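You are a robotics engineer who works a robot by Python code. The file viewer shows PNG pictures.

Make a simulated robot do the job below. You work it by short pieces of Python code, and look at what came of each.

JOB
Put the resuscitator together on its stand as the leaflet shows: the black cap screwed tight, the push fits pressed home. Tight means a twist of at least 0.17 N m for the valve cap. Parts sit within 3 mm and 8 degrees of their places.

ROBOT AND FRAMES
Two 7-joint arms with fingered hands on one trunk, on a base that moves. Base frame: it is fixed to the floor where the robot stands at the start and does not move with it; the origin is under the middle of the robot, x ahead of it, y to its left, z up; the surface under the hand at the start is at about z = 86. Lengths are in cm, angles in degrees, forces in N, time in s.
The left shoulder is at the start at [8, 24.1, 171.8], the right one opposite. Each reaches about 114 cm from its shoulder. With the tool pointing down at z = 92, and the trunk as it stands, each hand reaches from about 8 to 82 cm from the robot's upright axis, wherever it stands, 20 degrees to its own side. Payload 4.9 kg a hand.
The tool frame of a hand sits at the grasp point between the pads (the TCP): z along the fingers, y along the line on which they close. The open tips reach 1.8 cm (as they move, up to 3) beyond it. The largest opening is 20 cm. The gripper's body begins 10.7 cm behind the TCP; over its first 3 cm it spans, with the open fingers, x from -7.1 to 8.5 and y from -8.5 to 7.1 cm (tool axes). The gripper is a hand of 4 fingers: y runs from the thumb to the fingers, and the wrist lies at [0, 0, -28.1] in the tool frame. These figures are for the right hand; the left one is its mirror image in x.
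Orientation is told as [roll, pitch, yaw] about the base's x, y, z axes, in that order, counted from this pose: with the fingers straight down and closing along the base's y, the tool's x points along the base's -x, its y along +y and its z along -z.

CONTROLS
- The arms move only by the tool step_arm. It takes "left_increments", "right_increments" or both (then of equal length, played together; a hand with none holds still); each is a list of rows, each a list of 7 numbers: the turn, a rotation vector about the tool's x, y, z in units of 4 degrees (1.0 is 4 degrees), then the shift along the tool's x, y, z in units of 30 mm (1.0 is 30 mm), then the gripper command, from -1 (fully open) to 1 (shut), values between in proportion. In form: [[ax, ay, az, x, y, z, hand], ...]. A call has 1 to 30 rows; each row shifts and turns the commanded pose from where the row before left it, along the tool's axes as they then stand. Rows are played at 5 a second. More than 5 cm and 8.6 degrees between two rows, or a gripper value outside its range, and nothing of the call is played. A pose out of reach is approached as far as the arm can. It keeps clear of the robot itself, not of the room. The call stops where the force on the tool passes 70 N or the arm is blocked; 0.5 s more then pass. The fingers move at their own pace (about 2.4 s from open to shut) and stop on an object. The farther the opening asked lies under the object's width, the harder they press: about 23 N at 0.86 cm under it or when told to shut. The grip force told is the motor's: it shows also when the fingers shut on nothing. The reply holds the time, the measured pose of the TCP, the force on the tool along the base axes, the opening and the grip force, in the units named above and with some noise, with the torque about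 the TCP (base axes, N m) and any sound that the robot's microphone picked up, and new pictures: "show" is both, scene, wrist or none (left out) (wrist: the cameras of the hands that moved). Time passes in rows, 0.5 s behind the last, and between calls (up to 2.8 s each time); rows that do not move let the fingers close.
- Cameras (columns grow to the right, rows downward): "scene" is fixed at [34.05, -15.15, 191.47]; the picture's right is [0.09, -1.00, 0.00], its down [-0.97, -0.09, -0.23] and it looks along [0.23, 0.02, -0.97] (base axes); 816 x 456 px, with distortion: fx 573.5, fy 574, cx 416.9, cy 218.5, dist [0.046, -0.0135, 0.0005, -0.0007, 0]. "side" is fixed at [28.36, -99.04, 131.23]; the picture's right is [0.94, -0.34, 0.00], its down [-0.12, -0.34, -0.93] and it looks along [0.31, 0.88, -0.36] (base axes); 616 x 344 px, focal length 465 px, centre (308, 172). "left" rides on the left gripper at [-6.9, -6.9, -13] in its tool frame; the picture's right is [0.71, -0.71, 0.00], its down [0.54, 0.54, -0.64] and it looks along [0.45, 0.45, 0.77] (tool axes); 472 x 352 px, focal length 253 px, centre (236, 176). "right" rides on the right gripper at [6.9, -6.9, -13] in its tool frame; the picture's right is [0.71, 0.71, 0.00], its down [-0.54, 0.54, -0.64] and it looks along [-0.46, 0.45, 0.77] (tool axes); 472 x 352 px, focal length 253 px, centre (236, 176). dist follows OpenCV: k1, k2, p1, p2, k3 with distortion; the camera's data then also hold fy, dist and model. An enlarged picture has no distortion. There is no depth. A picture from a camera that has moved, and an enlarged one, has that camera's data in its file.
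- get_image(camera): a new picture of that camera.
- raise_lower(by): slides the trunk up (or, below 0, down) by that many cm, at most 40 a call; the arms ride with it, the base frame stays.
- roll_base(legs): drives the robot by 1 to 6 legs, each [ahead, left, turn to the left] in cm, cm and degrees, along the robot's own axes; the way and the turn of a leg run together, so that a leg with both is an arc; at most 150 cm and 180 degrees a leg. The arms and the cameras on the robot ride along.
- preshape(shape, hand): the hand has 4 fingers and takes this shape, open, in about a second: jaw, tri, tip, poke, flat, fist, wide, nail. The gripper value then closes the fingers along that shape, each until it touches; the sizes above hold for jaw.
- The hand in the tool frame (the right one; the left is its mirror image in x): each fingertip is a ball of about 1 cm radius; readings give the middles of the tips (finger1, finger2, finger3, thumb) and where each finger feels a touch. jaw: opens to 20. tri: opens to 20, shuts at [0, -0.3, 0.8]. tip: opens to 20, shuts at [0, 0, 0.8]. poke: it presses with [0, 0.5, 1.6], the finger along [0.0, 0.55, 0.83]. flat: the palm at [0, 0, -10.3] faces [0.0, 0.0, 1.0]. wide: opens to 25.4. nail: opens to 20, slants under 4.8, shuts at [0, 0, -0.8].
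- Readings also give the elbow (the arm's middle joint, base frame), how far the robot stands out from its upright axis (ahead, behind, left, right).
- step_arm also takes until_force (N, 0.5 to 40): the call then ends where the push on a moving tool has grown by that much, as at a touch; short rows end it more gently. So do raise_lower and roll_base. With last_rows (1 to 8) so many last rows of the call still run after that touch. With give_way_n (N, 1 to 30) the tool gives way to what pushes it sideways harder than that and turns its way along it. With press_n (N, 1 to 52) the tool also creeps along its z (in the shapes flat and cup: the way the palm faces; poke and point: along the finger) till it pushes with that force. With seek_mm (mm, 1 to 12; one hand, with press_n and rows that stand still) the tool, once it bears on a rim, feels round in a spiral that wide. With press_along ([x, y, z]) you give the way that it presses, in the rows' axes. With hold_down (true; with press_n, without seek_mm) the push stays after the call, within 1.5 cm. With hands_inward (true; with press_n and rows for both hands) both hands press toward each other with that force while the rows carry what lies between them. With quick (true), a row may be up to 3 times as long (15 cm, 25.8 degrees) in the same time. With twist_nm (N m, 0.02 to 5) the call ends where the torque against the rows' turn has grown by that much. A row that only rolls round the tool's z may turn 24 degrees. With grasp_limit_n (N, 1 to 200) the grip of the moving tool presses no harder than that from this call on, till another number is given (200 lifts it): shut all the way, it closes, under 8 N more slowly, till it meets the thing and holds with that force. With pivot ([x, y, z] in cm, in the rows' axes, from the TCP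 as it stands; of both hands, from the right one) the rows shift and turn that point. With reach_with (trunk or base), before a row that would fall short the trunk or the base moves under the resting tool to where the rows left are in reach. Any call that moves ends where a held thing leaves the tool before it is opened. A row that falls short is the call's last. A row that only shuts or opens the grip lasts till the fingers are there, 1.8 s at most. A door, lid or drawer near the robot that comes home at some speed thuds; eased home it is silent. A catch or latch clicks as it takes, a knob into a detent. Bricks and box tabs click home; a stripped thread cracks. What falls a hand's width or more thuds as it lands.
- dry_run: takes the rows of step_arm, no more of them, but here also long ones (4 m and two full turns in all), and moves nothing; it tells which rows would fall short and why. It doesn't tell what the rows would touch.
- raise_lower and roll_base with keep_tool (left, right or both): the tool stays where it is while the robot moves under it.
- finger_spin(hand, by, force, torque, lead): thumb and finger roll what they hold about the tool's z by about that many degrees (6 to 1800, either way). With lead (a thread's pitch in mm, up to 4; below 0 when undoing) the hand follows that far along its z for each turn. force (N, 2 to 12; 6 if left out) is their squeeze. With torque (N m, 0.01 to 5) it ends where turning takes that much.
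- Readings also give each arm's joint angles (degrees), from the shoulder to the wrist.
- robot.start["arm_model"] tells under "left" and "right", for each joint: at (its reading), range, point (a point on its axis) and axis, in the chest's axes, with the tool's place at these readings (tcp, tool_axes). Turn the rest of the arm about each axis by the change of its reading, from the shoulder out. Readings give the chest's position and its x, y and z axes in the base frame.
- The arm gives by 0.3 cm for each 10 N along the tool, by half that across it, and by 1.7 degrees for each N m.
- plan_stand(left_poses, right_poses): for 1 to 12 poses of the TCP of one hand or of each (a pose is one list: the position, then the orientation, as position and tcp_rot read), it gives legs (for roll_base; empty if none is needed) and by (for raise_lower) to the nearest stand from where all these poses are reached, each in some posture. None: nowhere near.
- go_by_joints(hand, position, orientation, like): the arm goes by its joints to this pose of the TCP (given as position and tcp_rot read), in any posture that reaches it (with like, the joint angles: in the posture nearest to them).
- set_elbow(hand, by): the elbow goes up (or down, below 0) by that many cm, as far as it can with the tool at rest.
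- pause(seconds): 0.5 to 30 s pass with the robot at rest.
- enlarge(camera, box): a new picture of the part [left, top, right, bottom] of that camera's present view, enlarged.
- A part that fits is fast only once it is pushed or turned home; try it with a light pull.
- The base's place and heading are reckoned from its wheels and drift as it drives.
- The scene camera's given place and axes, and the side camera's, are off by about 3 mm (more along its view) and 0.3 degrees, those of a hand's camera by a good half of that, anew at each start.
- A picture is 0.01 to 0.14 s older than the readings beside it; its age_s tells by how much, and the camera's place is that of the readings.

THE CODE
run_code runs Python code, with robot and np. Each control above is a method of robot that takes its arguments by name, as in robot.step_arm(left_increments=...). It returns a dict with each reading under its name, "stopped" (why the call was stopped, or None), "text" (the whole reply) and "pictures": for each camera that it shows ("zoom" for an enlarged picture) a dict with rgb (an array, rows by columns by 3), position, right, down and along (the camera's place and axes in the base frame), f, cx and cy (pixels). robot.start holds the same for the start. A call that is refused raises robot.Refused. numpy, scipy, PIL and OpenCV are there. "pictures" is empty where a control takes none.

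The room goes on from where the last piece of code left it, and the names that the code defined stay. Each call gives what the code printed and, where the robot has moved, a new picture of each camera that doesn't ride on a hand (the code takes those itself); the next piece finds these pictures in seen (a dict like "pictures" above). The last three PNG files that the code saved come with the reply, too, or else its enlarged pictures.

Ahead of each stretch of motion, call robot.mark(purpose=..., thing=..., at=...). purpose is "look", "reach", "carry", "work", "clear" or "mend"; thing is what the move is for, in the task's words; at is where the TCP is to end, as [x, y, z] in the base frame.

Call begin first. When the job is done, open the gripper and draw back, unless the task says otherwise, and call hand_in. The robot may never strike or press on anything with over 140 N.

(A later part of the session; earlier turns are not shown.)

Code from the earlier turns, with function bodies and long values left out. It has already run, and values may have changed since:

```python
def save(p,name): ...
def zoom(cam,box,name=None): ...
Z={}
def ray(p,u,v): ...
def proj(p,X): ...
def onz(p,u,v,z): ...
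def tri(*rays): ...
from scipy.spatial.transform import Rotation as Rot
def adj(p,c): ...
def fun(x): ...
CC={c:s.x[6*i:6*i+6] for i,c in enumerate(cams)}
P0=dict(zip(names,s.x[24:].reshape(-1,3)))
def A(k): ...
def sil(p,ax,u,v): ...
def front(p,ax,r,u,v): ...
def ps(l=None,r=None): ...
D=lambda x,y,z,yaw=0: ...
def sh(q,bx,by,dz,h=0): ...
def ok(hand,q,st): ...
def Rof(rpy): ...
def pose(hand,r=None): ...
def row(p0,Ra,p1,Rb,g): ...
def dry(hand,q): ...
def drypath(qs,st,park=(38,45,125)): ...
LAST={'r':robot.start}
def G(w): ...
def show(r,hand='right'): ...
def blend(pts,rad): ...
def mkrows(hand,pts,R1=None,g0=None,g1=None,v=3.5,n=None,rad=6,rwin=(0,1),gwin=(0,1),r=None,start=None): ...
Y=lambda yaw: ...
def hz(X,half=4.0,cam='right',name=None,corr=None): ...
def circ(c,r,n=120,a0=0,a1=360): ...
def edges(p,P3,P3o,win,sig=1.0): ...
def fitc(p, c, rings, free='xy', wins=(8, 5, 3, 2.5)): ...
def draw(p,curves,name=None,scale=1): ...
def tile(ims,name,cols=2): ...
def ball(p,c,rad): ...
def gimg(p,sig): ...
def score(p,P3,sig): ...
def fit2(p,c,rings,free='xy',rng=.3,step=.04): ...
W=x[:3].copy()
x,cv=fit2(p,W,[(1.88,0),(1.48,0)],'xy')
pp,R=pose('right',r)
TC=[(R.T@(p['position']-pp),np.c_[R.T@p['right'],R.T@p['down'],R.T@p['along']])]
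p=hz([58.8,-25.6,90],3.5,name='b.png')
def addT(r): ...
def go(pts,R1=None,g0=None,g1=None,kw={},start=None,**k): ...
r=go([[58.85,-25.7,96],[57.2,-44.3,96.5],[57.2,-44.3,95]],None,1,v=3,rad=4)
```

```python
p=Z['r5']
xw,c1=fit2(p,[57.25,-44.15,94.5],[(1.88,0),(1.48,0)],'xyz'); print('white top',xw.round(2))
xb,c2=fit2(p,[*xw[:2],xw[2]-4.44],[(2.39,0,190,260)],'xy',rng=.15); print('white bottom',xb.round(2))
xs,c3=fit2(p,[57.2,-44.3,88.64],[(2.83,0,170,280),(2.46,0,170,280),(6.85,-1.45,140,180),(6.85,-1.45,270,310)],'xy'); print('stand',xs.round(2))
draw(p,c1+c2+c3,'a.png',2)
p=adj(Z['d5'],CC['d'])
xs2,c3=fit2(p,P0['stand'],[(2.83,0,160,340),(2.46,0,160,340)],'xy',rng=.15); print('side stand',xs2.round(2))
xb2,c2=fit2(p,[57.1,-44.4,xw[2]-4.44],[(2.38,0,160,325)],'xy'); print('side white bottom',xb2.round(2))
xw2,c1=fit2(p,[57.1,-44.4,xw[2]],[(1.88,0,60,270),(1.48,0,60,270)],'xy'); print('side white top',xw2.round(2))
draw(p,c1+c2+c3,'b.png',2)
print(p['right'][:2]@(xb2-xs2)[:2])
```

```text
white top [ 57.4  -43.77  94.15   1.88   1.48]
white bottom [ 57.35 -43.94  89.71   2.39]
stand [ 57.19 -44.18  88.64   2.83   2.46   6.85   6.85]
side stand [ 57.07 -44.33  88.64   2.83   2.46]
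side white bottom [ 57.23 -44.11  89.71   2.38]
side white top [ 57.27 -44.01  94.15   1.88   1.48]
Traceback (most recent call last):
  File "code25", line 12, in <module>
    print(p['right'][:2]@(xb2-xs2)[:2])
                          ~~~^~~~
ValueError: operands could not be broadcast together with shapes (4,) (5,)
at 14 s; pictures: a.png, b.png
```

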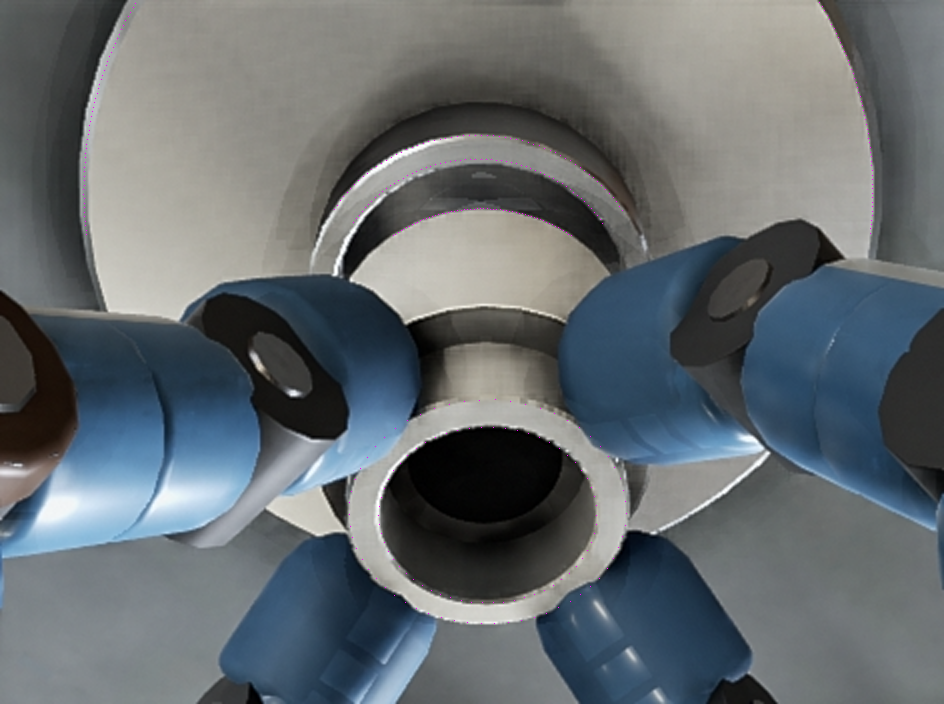

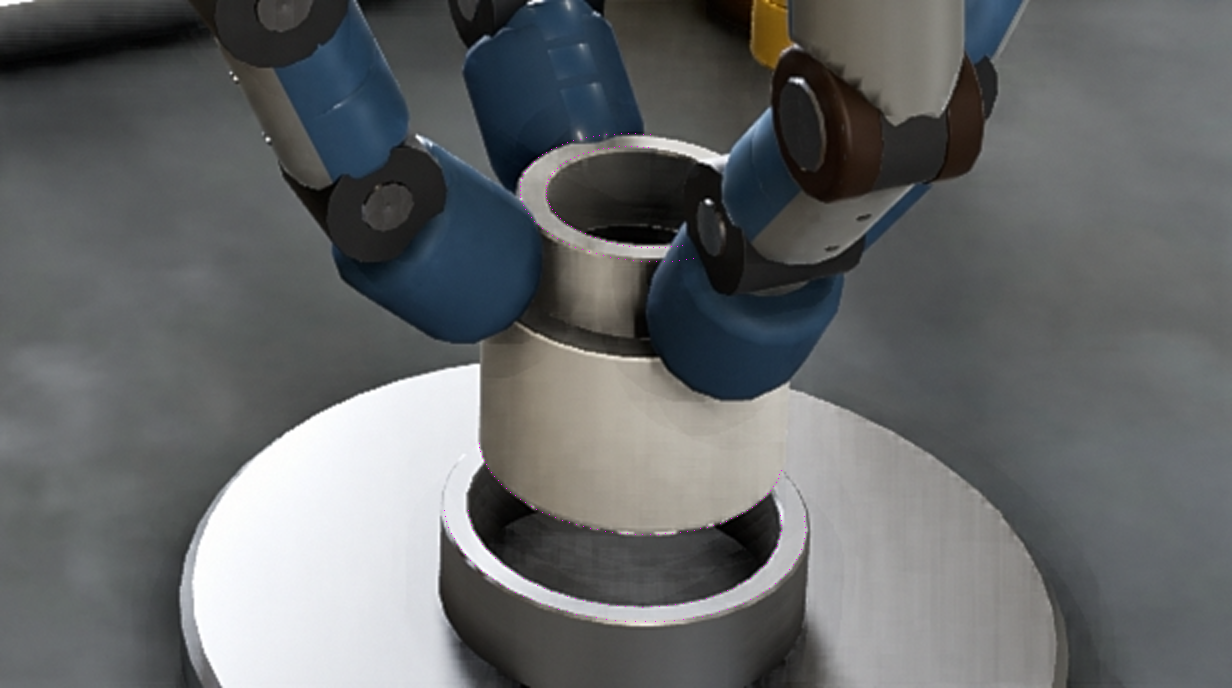

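```python
def rel(steps,g,hand='right'):
    # steps: list of (dpos base, drot base rotvec deg, n[, pivot offset from TCP in base])
    p,R=pose(hand,LAST['r']); rows=[]
    for st in steps:
        d,rv,n=np.array(st[0],float),np.array(st[1],float),st[2]; pv=np.array(st[3],float) if len(st)>3 else np.zeros(3)
        p0,Ra=p,R
        for i in range(1,n+1):
            dR=Rot.from_rotvec(rv*i/n,degrees=True).as_matrix(); q=p0+d*i/n+pv-dR@pv; Rn=dR@Ra
            rows.append(row(p,R,q,Rn,g)); p,R=q,Rn
    return rows
def do(rows,**kw):
    r=show(robot.step_arm(right_increments=rows,show='wrist',**kw)); addT(r)
    if 'right_mean force' in r: print('   mean F',r['right_mean force'])
    return r
O=[0,0,0]
r=do(rel([([-.16,-.23,-.5],[1.0,-.3,0],2,[0,0,-5.1]),([0,0,-2.3],O,9)],1),until_force=6)
print(r['right_fingertips'],r.get('right_touch'))
Z['d6']=zoom('side',[305,245,420,315],'a.png')
```

```text
t 17.2 stopped stopped in row 11 (right hand): the force on the tool changed by as much as was asked; the commanded pose now lies on the row's line, as far along as the tool got pos [57.04, -44.31, 92.13] rot [0.9, 0.1, -0.3] F [-0.2, 2.4, 1.0] T [0.09, 0.05, -0.05] w 3.26 gf 23.3
   | right joints allow a turn about the tool's z of: [300.0, -50.0]
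   | stopped in row 11 (right hand): the force on the tool changed by as much as was asked; the commanded pose now lies on the row's line, as far along as the tool got
[[2.68, 0.11, 0.86], [-0.02, 2.47, 0.82], [-2.51, 0.0, 0.83], [-0.02, -2.56, 0.81]] [[2.23, 0.08, 1.52], [0.07, 2.08, 1.42], [-2.13, -0.08, 1.69], [0.08, -1.85, 0.87]]
at 17 s; pictures: scene, side, a.png
```

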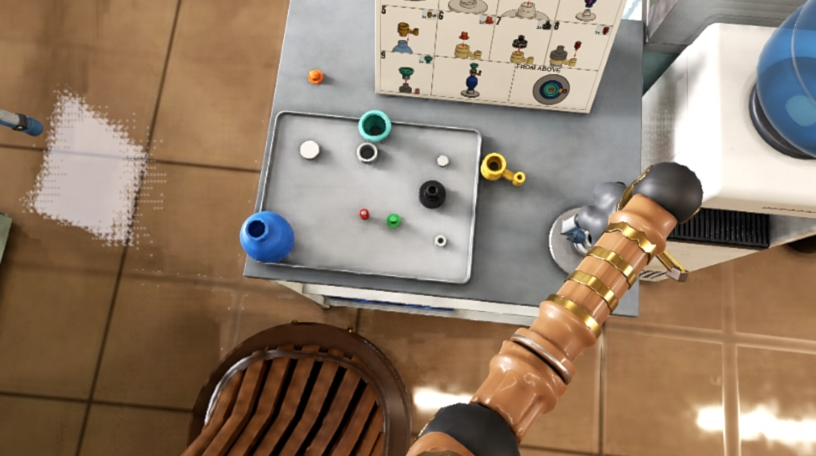

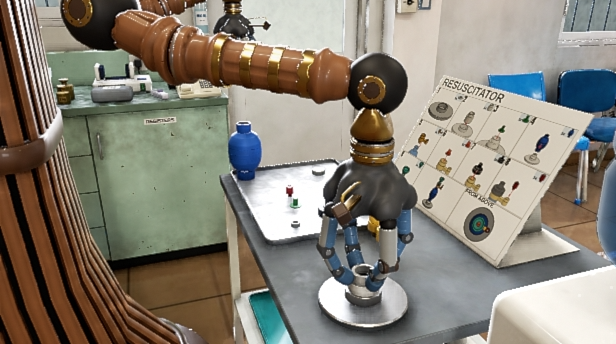

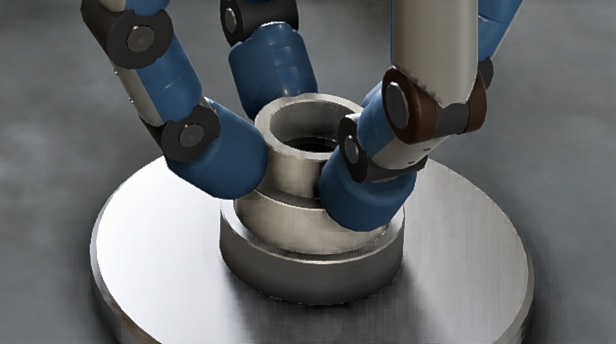

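```python
def white_z():
    p=adj(zoom('side',[305,245,420,315]),CC['d'])
    x,c=fit2(p,[57.07,-44.33,91.5],[(1.88,0,60,270),(1.48,0,60,270)],'xy'); 
    return x[:3].round(2), sil(p,[57.07,-44.33],*proj(p,x[:3]))[1]
print('before',white_z())
robot.mark(purpose='work',thing='white inlet housing',at=[57.05,-44.3,92])
r=do(rel([([0,.04,0],O,1),(O,O,7)],1),press_n=25)
print(r['right_fingertips'],r.get('right_touch'))
print('after',white_z())
Z['d7']=zoom('side',[305,245,420,315],'a.png')
```

```text
before (array([ 57.15, -44.2 ,  91.5 ]), 91.6)
t 19.1 stopped None pos [57.07, -44.36, 92.08] rot [0.8, 0.3, -0.2] F [-3.2, 3.0, 22.8] T [0.28, 0.25, 0.06] w 3.33 gf 22.5
   | right joints allow a turn about the tool's z of: [300.0, -50.0]
   mean F [-2.3, 2.99, 23.28]
[[2.68, 0.11, 0.86], [-0.06, 2.59, 0.75], [-2.46, 0.12, 0.83], [-0.09, -2.54, 0.76]] [[2.39, -0.04, 1.61], [0.1, 2.1, 1.37], [-2.15, -0.1, 1.63], [0.13, -1.92, 0.8]]
after (array([ 57.17, -44.22,  91.5 ]), 91.59)
at 19 s; pictures: scene, side, a.png
```

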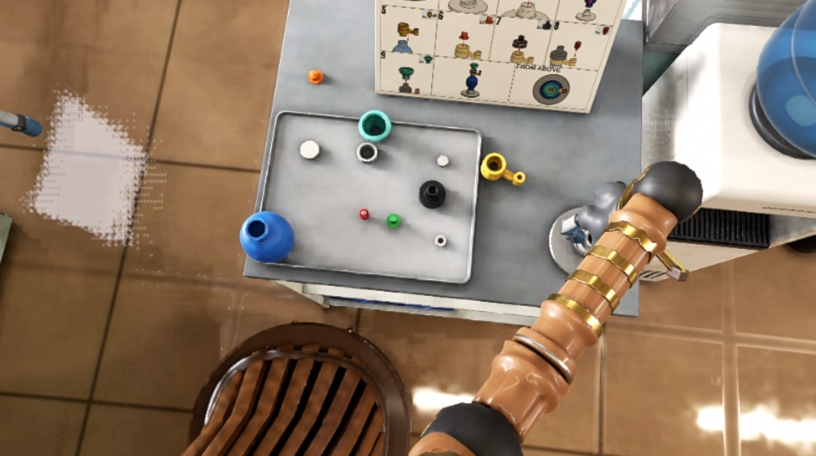

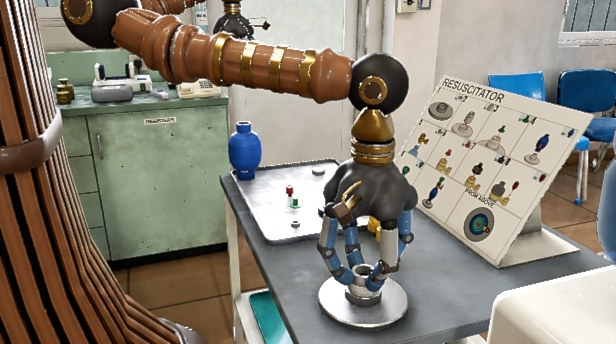

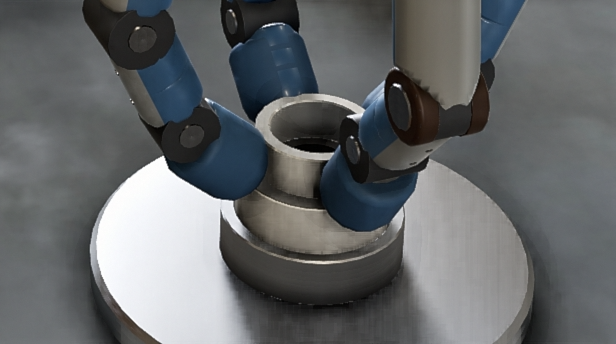

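```python
r=do(rel([([0,0,.22],O,2),(O,O,3)],1))
print('after',white_z())
Z['d8']=zoom('side',[305,245,420,315],'a.png')
```

```text
t 20.2 stopped None pos [57.06, -44.36, 92.09] rot [0.8, 0.2, -0.2] F [-1.6, 1.3, 17.3] T [0.22, 0.25, 0.0] w 3.34 gf 22.8
   | right joints allow a turn about the tool's z of: [300.0, -50.0]
   mean F [-2.11, 1.65, 17.8]
after (array([ 57.17, -44.22,  91.5 ]), 91.6)
at 20 s; pictures: scene, side, a.png
```

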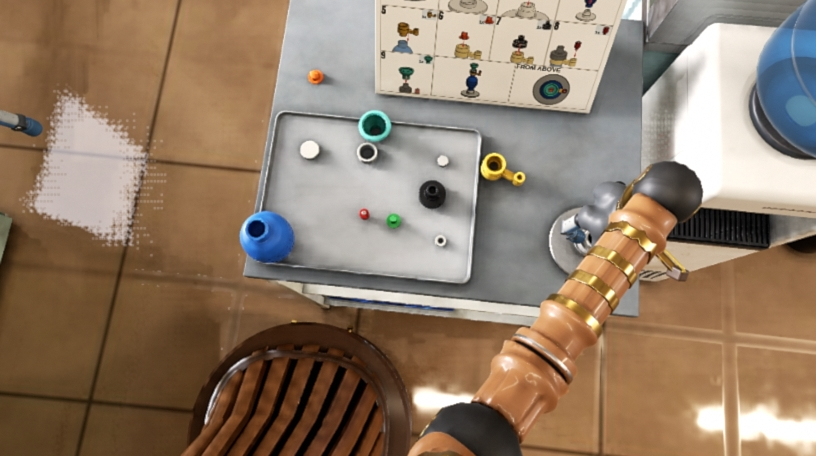

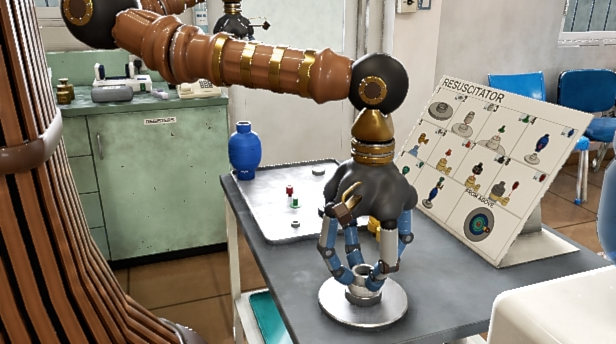

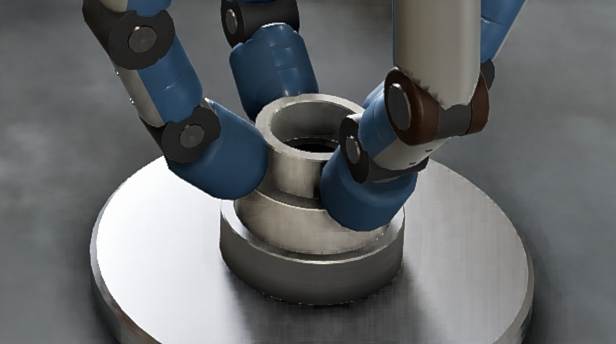

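```python
r=do(rel([([0,0,.76],O,3),(O,O,3)],1))
print('after',white_z())
Z['d8']=zoom('side',[305,245,420,315],'a.png')
```

```text
t 21.5 stopped None pos [57.04, -44.34, 92.11] rot [0.7, 0.0, -0.3] F [-0.6, 0.5, 3.3] T [0.09, 0.09, -0.01] w 3.33 gf 23.1
   | right joints allow a turn about the tool's z of: [300.0, -50.0]
   mean F [-0.94, -0.19, 3.56]
after (array([ 57.16, -44.18,  91.5 ]), 91.62)
at 22 s; pictures: scene, side, a.png
```

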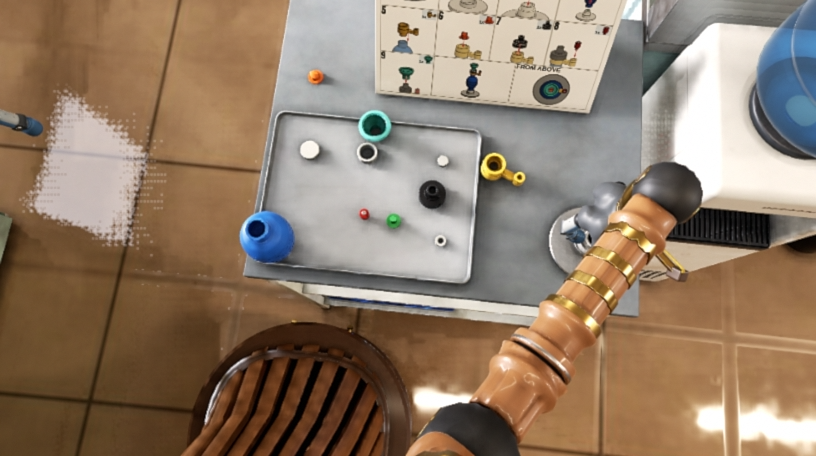

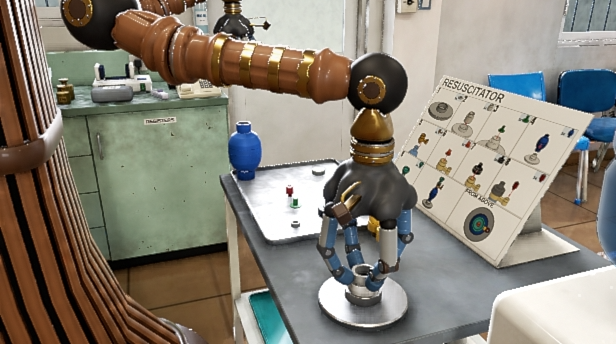

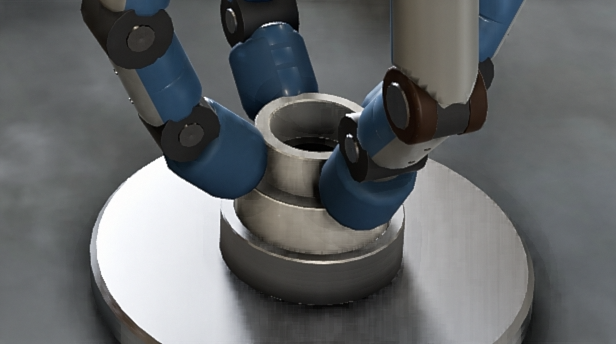

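```python
r=do(rel([([0,0,.44],O,2),(O,O,3)],1))
print('after',white_z())
Z['d8']=zoom('side',[305,245,420,335],'a.png')
```

```text
t 22.6 stopped None pos [56.94, -44.29, 92.41] rot [0.7, -0.1, -0.3] F [-0.6, -0.3, -0.6] T [-0.01, -0.01, -0.02] w 3.33 gf 22.6
   | right joints allow a turn about the tool's z of: [300.0, -50.0]
   mean F [-0.23, -0.02, -0.45]
after (array([ 57.56, -44.08,  91.5 ]), 91.79)
at 23 s; pictures: scene, side, a.png
```

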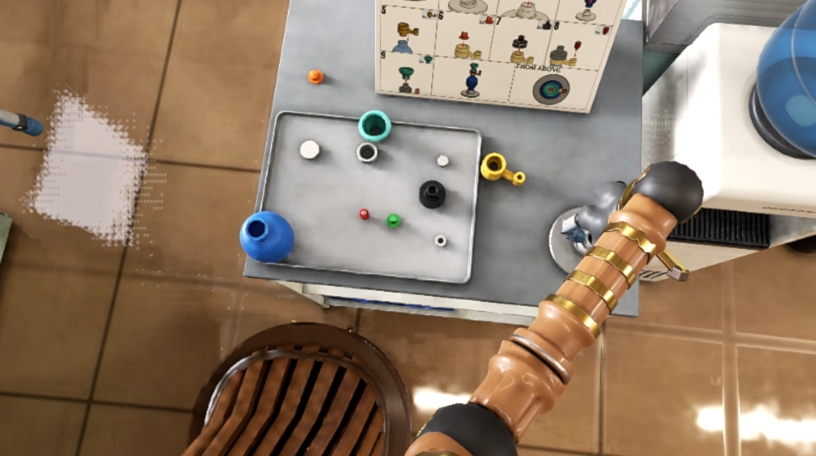

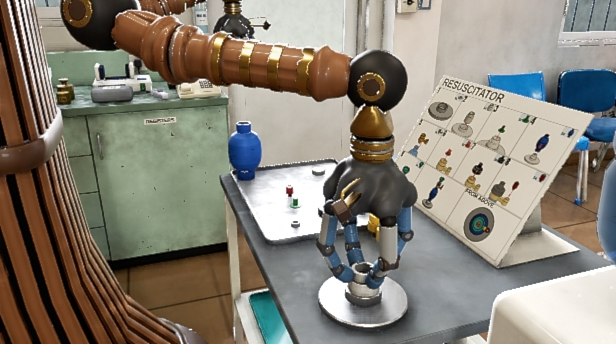

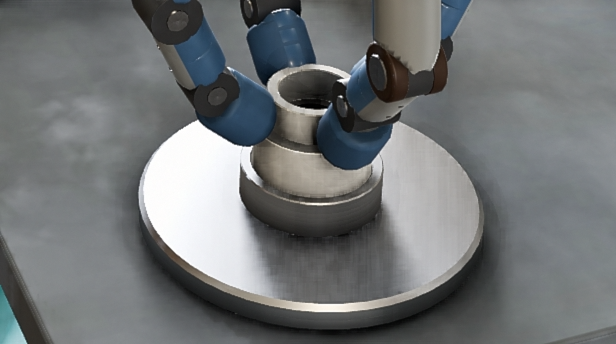

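```python
p=A('d_stand'); ax=P0['stand']
im=draw(p,[circ([ax[0],ax[1],z],2.45,240,0,180) for z in (88.64,87.2,86.9)]+[circ([ax[0],ax[1],87.2],2.87,240,170,350)],None,2)
save(im,'a.png')
# leaflet rectification from the scene camera
Z['lf1']=zoom('scene',[425,0,561,76]); save(Z['lf1'],'b.png')
Z['lf2']=zoom('scene',[430,55,520,105]); save(Z['lf2'],'c.png')
```

```text
at 23 s; pictures: a.png, b.png, c.png
```

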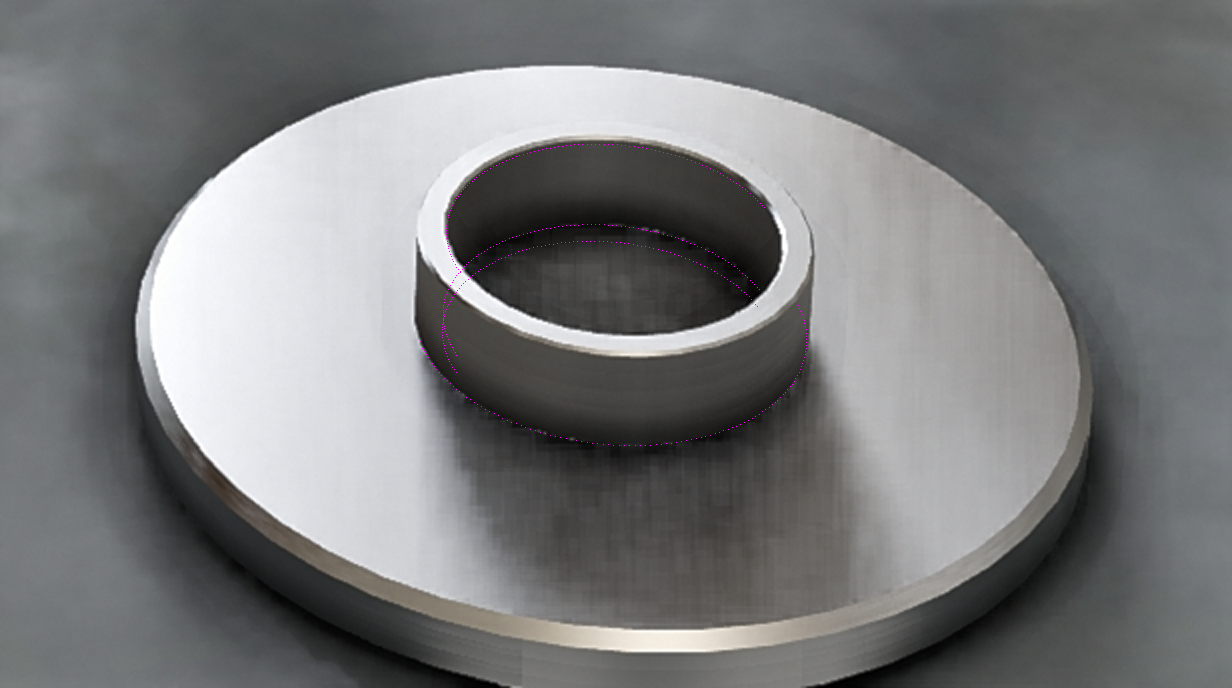

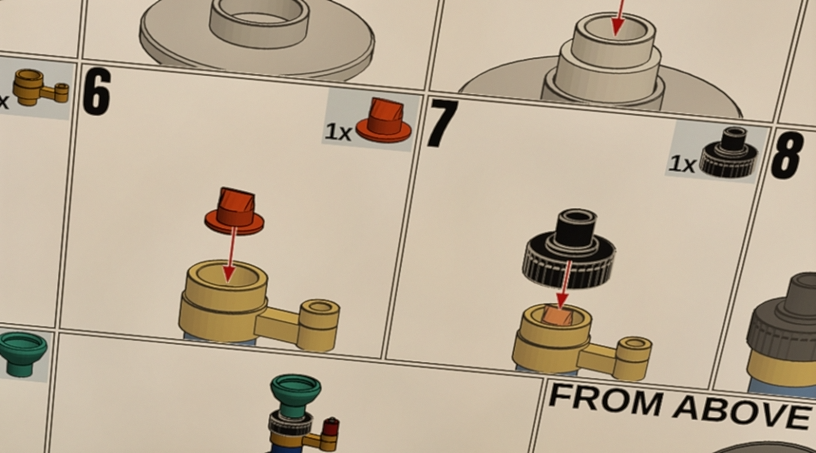

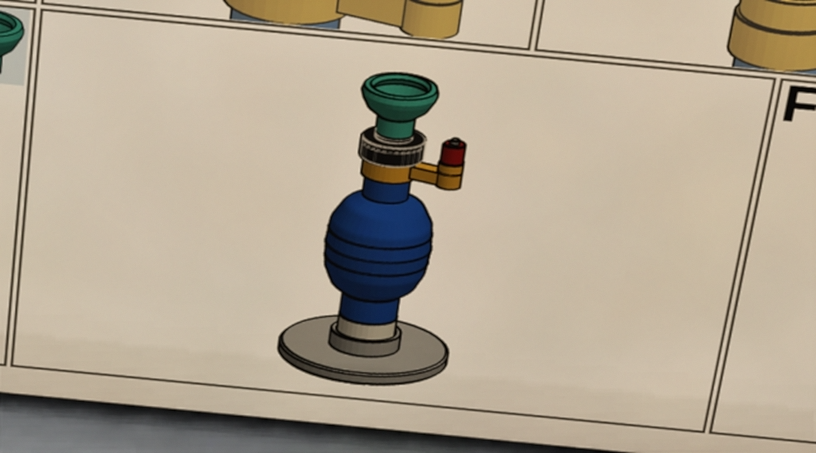

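```python
robot.mark(purpose='work',thing='white inlet housing',at=[57.0,-44.3,92.1])
r=do(rel([([0,0,1.5],O,3)],1))
r=do(rel([([0,0,-2.1],O,6)],1),until_force=6)
if r['right_position'][2]<92.35:
    r=do(rel([(O,O,8)],1),press_n=42)
    print(white_z())
    r=do(rel([([0,0,1.75],O,3),(O,O,2)],1))
```

```text
t 23.7 stopped None pos [56.95, -44.45, 93.99] rot [0.5, 0.0, -0.2] F [0.0, 0.3, 0.4] T [-0.02, 0.0, 0.0] w 3.33 gf 23.5
   | right joints allow a turn about the tool's z of: [300.0, -50.0]
t 25.6 stopped stopped in row 6 (right hand): the force on the tool changed by as much as was asked; the commanded pose now lies on the row's line, as far along as the tool got pos [56.97, -44.26, 92.34] rot [0.7, 0.1, -0.4] F [0.4, 0.7, 0.0] T [0.02, 0.0, -0.01] w 3.34 gf 23.1
   | right joints allow a turn about the tool's z of: [300.0, -50.0]
   | stopped in row 6 (right hand): the force on the tool changed by as much as was asked; the commanded pose now lies on the row's line, as far along as the tool got
t 27.4 stopped None pos [56.99, -44.42, 92.04] rot [1.0, 0.4, -0.2] F [-5.5, 5.1, 41.8] T [0.4, 0.42, 0.05] w 3.42 gf 23.3
   | right joints allow a turn about the tool's z of: [300.0, -50.0]
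   mean F [-3.66, 3.57, 32.82]
(array([ 57.17, -44.22,  91.5 ]), 91.6)
t 28.6 stopped None pos [56.89, -44.26, 92.16] rot [0.7, -0.1, -0.3] F [1.7, -0.1, 0.4] T [0.03, 0.0, 0.0] w 3.34 gf 23.4
   | right joints allow a turn about the tool's z of: [300.0, -50.0]
   mean F [0.55, -0.28, 0.74]
at 29 s; pictures: scene, side, 340_zoom.png
```

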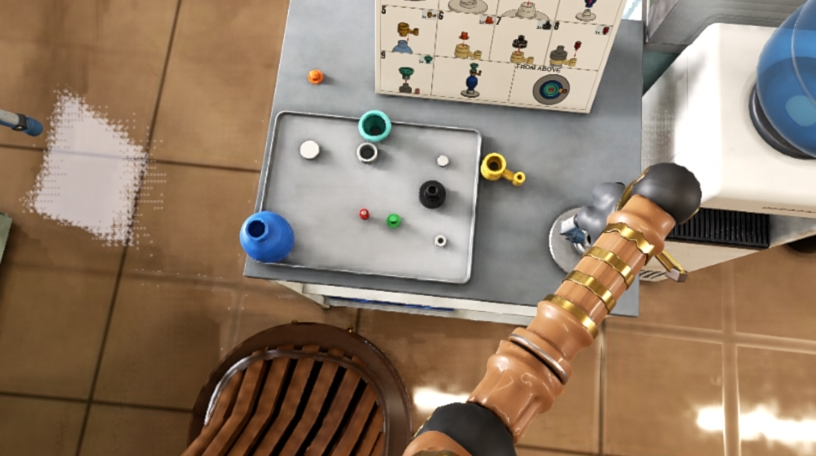

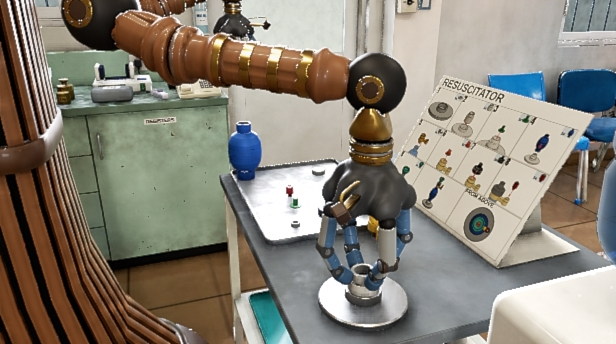

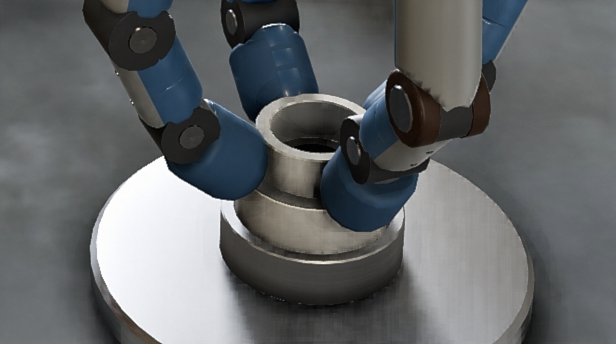

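```python
r=do(rel([([0,0,.2],O,3),(O,O,3)],1))
print(white_z())
```

```text
t 29.8 stopped None pos [56.99, -44.26, 92.5] rot [0.7, -0.1, -0.3] F [0.2, -0.3, 0.0] T [0.04, -0.02, 0.03] w 3.34 gf 23.0
   | right joints allow a turn about the tool's z of: [300.0, -50.0]
   mean F [0.68, 0.06, -0.55]
(array([ 57.32, -44.22,  91.5 ]), 91.64)
at 30 s; pictures: scene, side, 344_zoom.png
```

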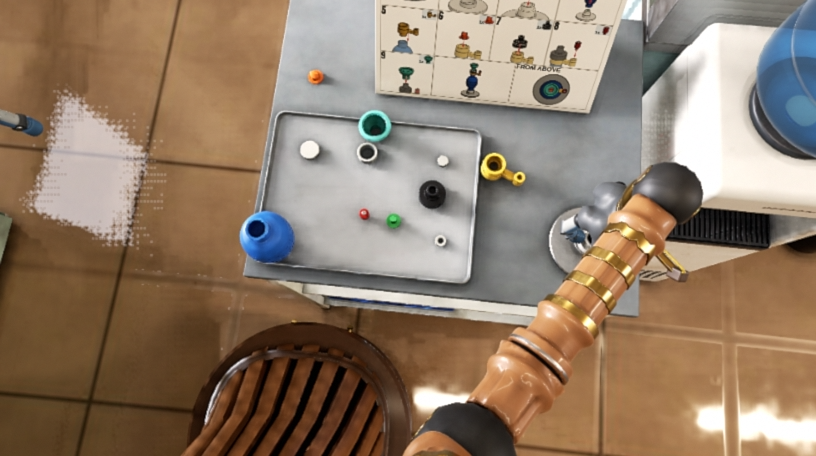

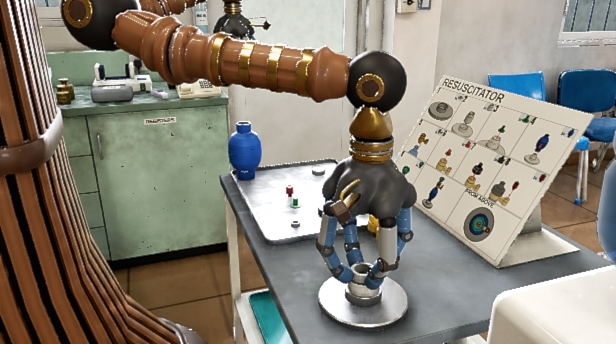

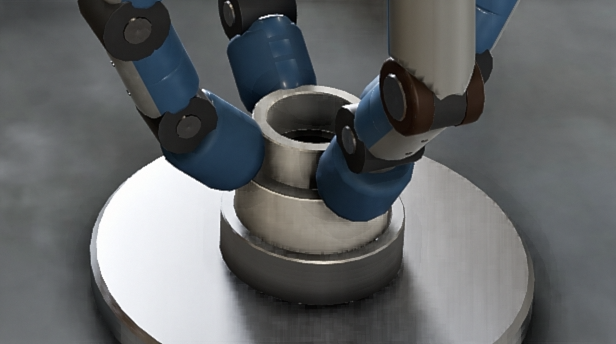

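```python
Tp=np.mean([t[0] for t in TC],0); TR=Rot.from_matrix([t[1] for t in TC]).mean().as_matrix()
print(len(TC),Tp.round(3),np.std([t[0] for t in TC],0).round(3)); print(TR.round(4)); print(np.std([Rot.from_matrix(TR.T@t[1]).as_rotvec(degrees=True) for t in TC],0))
def totool(p,X):
    c=np.array([(X-p['position'])@p[a] for a in ('right','down','along')]); return Tp+TR@c
print('r5',totool(Z['r5'],xw[:3]).round(2))
p=hz([57,-44.3,91.8],3.2,name='a.png')
x,c=fit2(p,[57.1,-44.1,91.9],[(1.88,0),(1.48,0)],'xyz'); print(x.round(2),totool(p,x[:3]).round(2))
x2,c2=fit2(p,x[:3]-[0,0,1.3],[(1.1,0,-20,110)],'xy',rng=.12);print(x2.round(2))
best=max((score(p,circ(x[:3]-[0,0,d],1.48,80,0,90),1.0),d) for d in np.arange(.8,1.8,.02)); print('seat depth',best)
draw(p,c+c2+[circ(x[:3]-[0,0,best[1]],1.48,80,0,90)],'a.png',2)
print(LAST['r']['right_fingertips'],LAST['r']['right_touch'])
p=Z['r3_white']; best=max((score(p,circ(W-[0,0,d],1.48,80,0,90),1.0),d) for d in np.arange(.8,1.8,.02)); print('seat depth',best)
p=Z['r2_yellow']; xy,c=fit2(p,P0['yellow']+[.22,.22,0],[(1.98,0),(1.58,0)],'xyr'); print(xy.round(2))
best=max((score(p,circ(xy[:3]-[0,0,d],1.58,80,-30,90),1.0),d) for d in np.arange(.8,2.2,.02)); print('yellow seat depth',best)
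draw(p,c+[circ(xy[:3]-[0,0,best[1]],1.58,80,-30,90)],'b.png',2)
```

```text
13 [  6.771  -6.874 -12.923] [0.077 0.079 0.082]
[[ 7.072e-01 -5.415e-01 -4.546e-01]
 [ 7.070e-01  5.415e-01  4.550e-01]
 [-2.000e-04 -6.431e-01  7.658e-01]]
[0.06650362 0.08239823 0.06791451]
r5 [-0.23  0.24  0.55]
[ 57.07 -44.06  92.     1.88   1.48] [-0.17  0.27  0.42]
[ 57.05 -44.15  90.7    1.1 ]
seat depth (np.float64(193.67257977925476), np.float64(1.4400000000000006))
[[2.69, 0.22, 0.79], [-0.06, 2.59, 0.75], [-2.45, -0.03, 0.84], [-0.09, -2.54, 0.76]] [[2.37, 0.11, 1.46], [-0.04, 2.14, 1.34], [-2.15, -0.02, 1.56], [0.11, -1.9, 0.79]]
seat depth (np.float64(249.17185294995426), np.float64(1.4200000000000006))
[ 69.61 -25.81  90.78   2.06   1.55]
yellow seat depth (np.float64(213.9661932460775), np.float64(1.1000000000000003))
at 30 s; pictures: a.png, b.png
```

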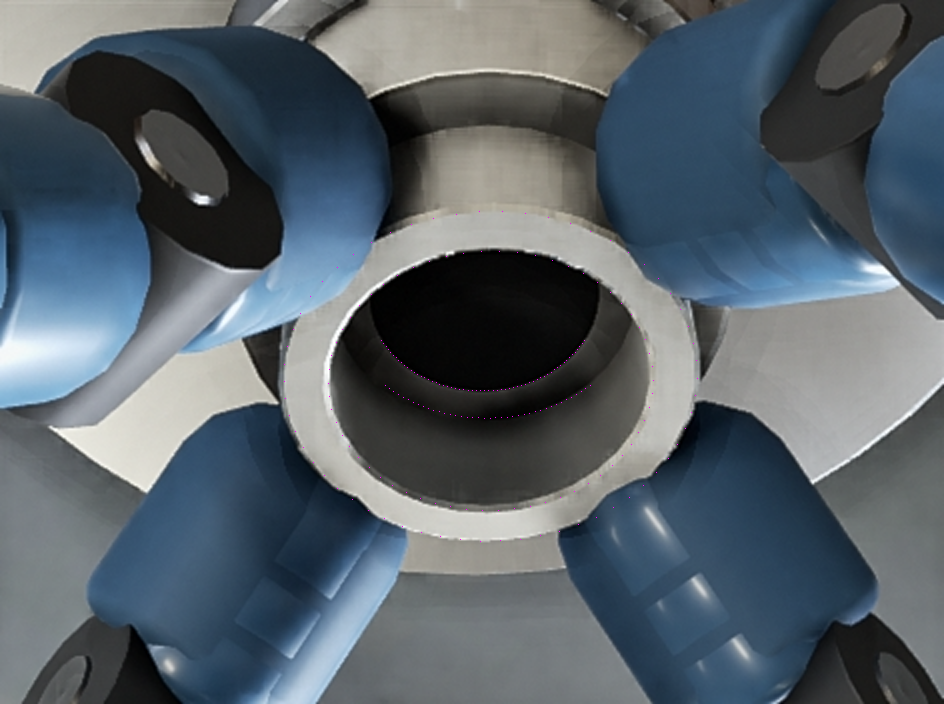

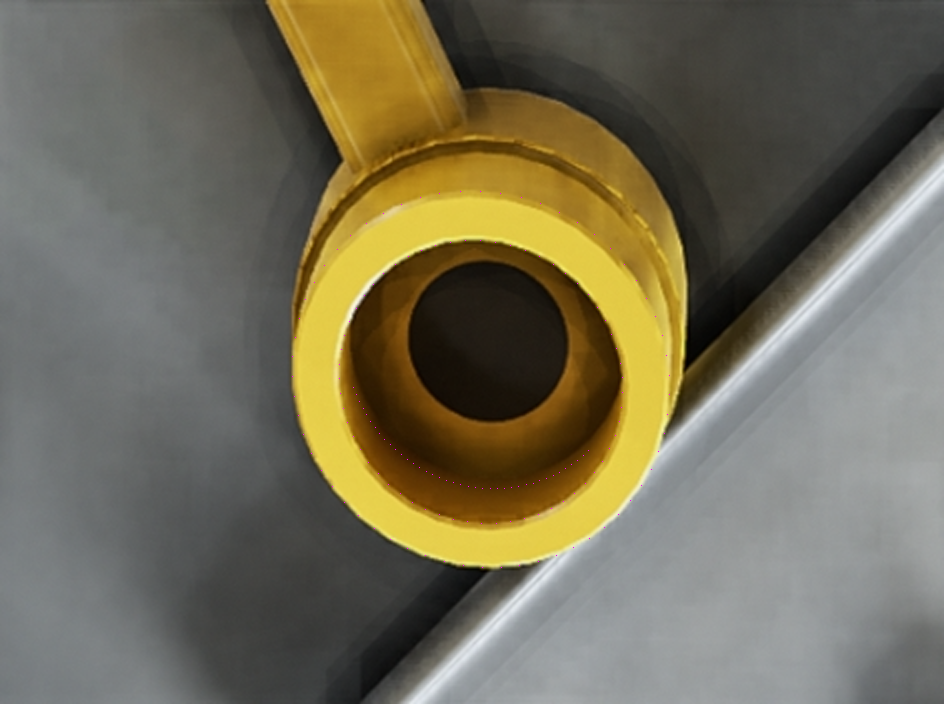

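```python
DT=np.array([.18,-.17,-.10])
def tc(p):
    Rc=np.c_[p['right'],p['down'],p['along']]; R=Rc@TR.T; t=np.array(p['position'])-R@Tp
    q=dict(p); q['position']=np.array(p['position'])+R@DT; return q,t,R
robot.mark(purpose='clear',thing='white inlet housing',at=[57,-44.3,97])
r=do(rel([([0,0,-.38],O,2)],1)+[[0,0,0,0,0,0,G(5.6)]])
print(white_z())
robot.mark(purpose='reach',thing='green inlet valve',at=[57.75,-8.25,88.7])
r=go([[57,-44.3,97.5],[57.75,-8.25,97],[57.75,-8.25,92.3]],Y(-45),G(5.6),G(2.8),rwin=(.12,.85),gwin=(.25,.7),rad=5)
print(r['right_fingertips'],r['right_joint angles'])
p,t,R=tc(hz([57.8,-8.2,87.5],2.6,name='a.png'))
x,c=fit2(p,[57.8,-8.2,86.57],[(1.37,0),(.5,1.68)],'xy'); print(x.round(2),t.round(2))
draw(p,c,'a.png',2); save(r['pictures']['right'],'b.png')
zoom('side',[250,150,370,218],'c.png')
```

```text
t 31.5 stopped None pos [56.96, -44.31, 91.92] rot [0.7, 0.0, -0.3] F [1.5, 0.6, 0.2] T [0.01, 0.0, 0.03] w 5.8 gf 0.1
   | right joints allow a turn about the tool's z of: [300.0, -50.0]
(array([ 57.17, -44.18,  91.5 ]), 91.62)
t 36.1 stopped None pos [57.64, -8.23, 92.17] rot [-0.2, 0.0, -44.5] F [0.1, 1.2, 0.2] T [0.01, 0.02, -0.02] w 2.71 gf 0.0
   | right joints allow a turn about the tool's z of: [260.0, -120.0]
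[[2.26, 0.01, 0.85], [0.0, 2.38, 0.8], [-2.38, -0.04, 0.78], [-0.01, -2.31, 0.87]] [67.7, -15.6, -54.1, 93.9, -12.7, -84.6, -59.2]
[57.86 -8.17 86.57  1.37  0.5 ] [57.53 -8.24 92.09]
at 36 s; pictures: scene, side, a.png, b.png, c.png
```

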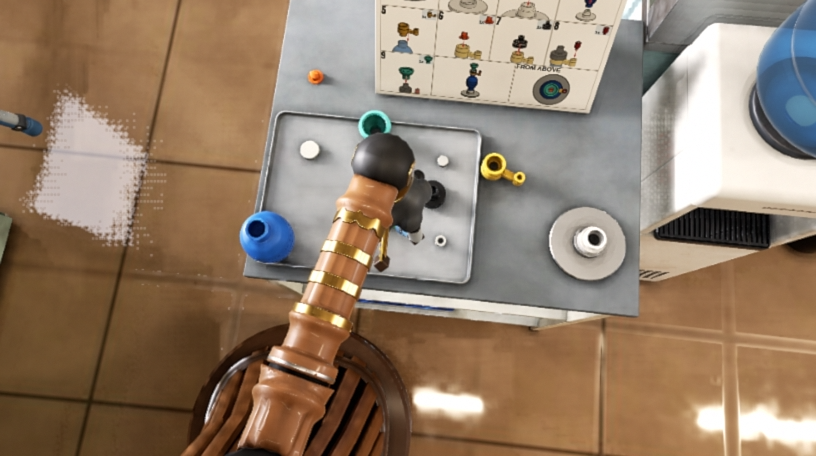

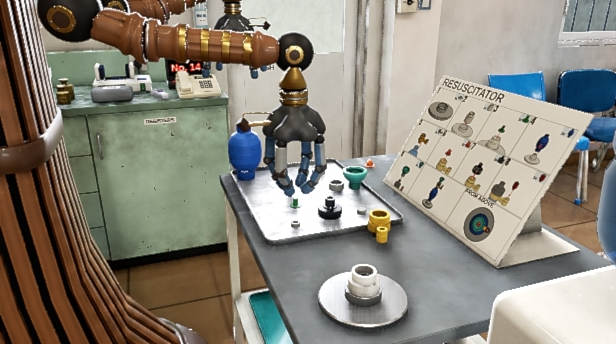

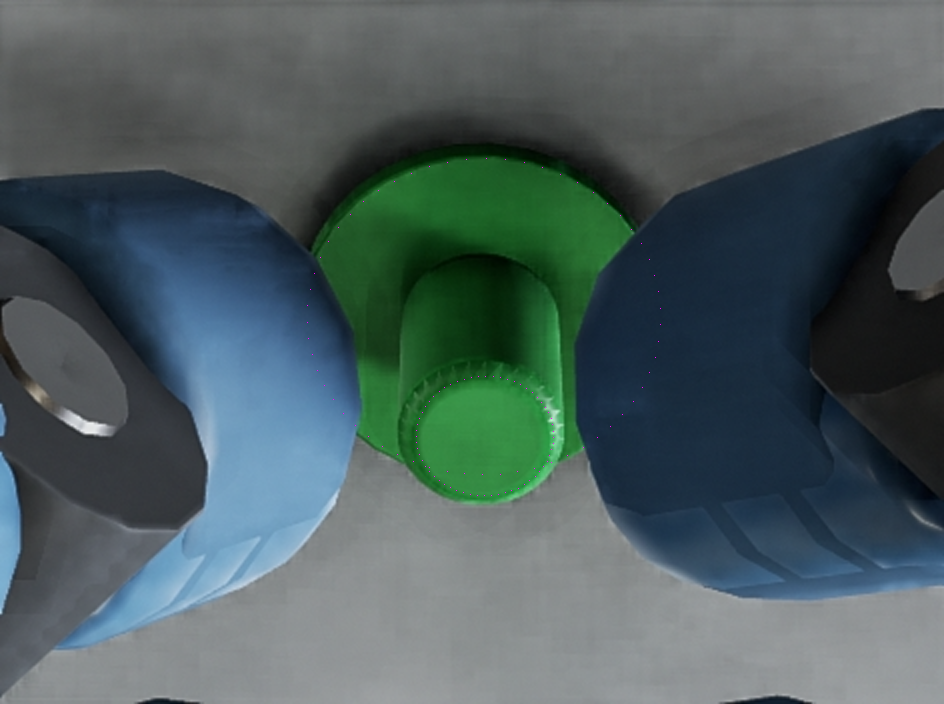

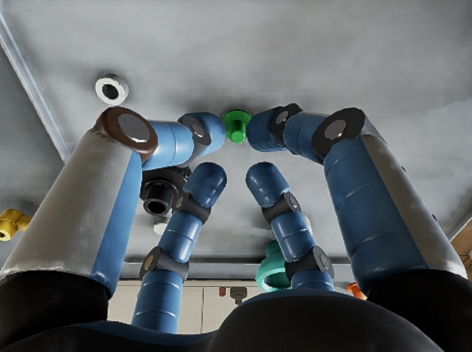

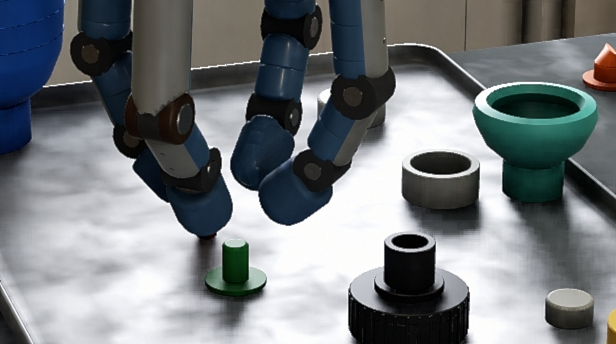

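```python
r=do(rel([([.33,.09,-1.6],O,2),([0,0,-1.72],O,3)],G(2.8)))
p,t,R=tc(hz([57.86,-8.17,87.5],2.6,name='a.png'))
x,c=fit2(p,[57.86,-8.17,86.67],[(1.37,0,150,210),(.5,1.68)],'xy'); print(x.round(2),t.round(2),(R.T@(x[:3]+[0,0,1.68]-t)).round(2))
draw(p,c,'a.png',2)
zoom('side',[250,160,352,217],'b.png')
```

```text
t 37.5 stopped None pos [57.96, -8.27, 88.9] rot [-0.2, 0.0, -44.5] F [0.1, 0.0, 0.6] T [0.02, 0.01, 0.0] w 2.71 gf 0.1
   | right joints allow a turn about the tool's z of: [260.0, -120.0]
[57.87 -8.15 86.67  1.37  0.5 ] [57.88 -8.18 88.71] [0.02 0.01 0.36]
at 38 s; pictures: scene, side, a.png, b.png
```

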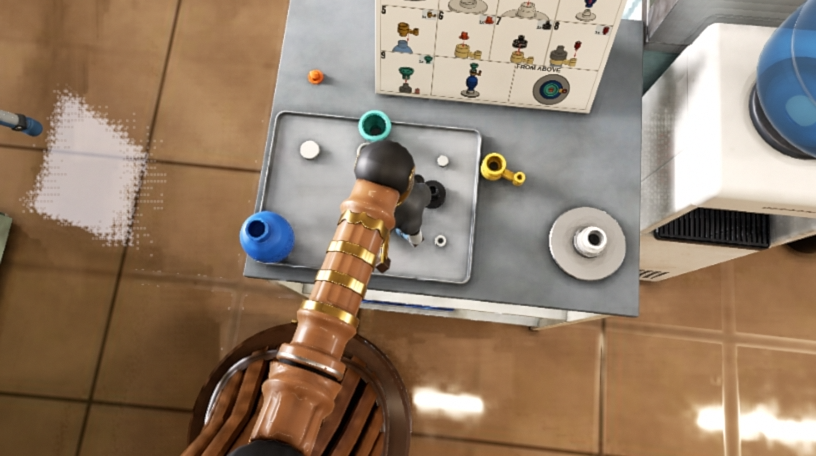

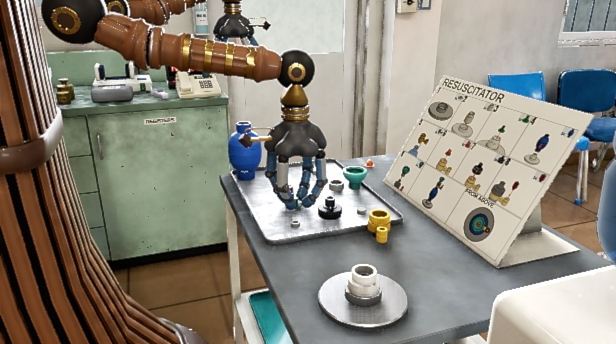

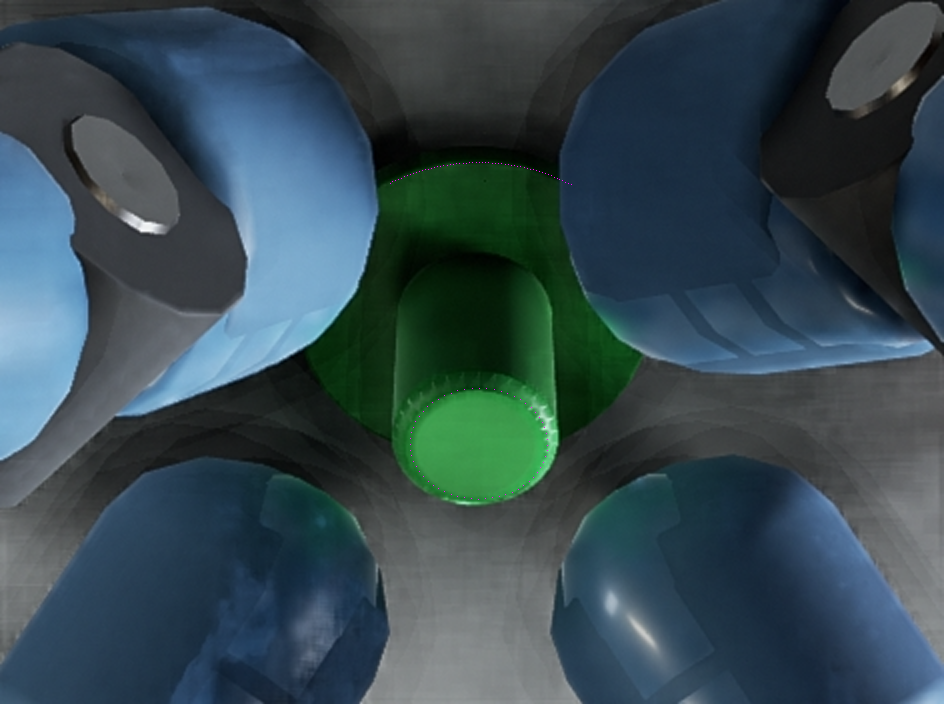

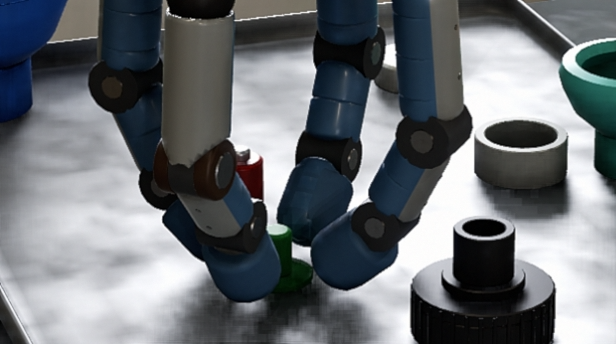

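```python
r=do([[0,0,0,0,0,0,1],[0,0,0,0,0,0,1]],grasp_limit_n=7)
print(r['right_fingertips'],r.get('right_touch'))
p,t,R=tc(hz([57.86,-8.17,87.5],2.6,name='a.png'))
x,c=fit2(p,[57.86,-8.17,88.35],[(.48,0)],'xy'); print(x.round(2),t.round(2),(R.T@(x[:3]-t)).round(2))
draw(p,c,'a.png',2)
zoom('side',[250,160,352,217],'b.png')
```

```text
t 39.1 stopped None pos [57.96, -8.27, 88.92] rot [-0.2, 0.0, -44.5] F [0.5, -0.1, 1.0] T [-0.01, -0.01, -0.01] w 0.8 gf 7.1
   | right joints allow a turn about the tool's z of: [260.0, -120.0]
   mean F [0.25, 0.21, 0.39]
[[1.4, -0.05, 0.78], [0.02, 1.23, 0.82], [-1.17, -0.04, 0.74], [-0.06, -1.22, 0.77]] [[0.65, -0.03, 0.87], [0.1, 0.6, 0.78], [-0.4, 0.02, 0.79], [-0.02, -0.58, 0.78]]
[58.03 -8.1  88.35  0.48] [57.87 -8.17 88.73] [-0.05  0.16  0.38]
at 39 s; pictures: scene, side, a.png, b.png
```

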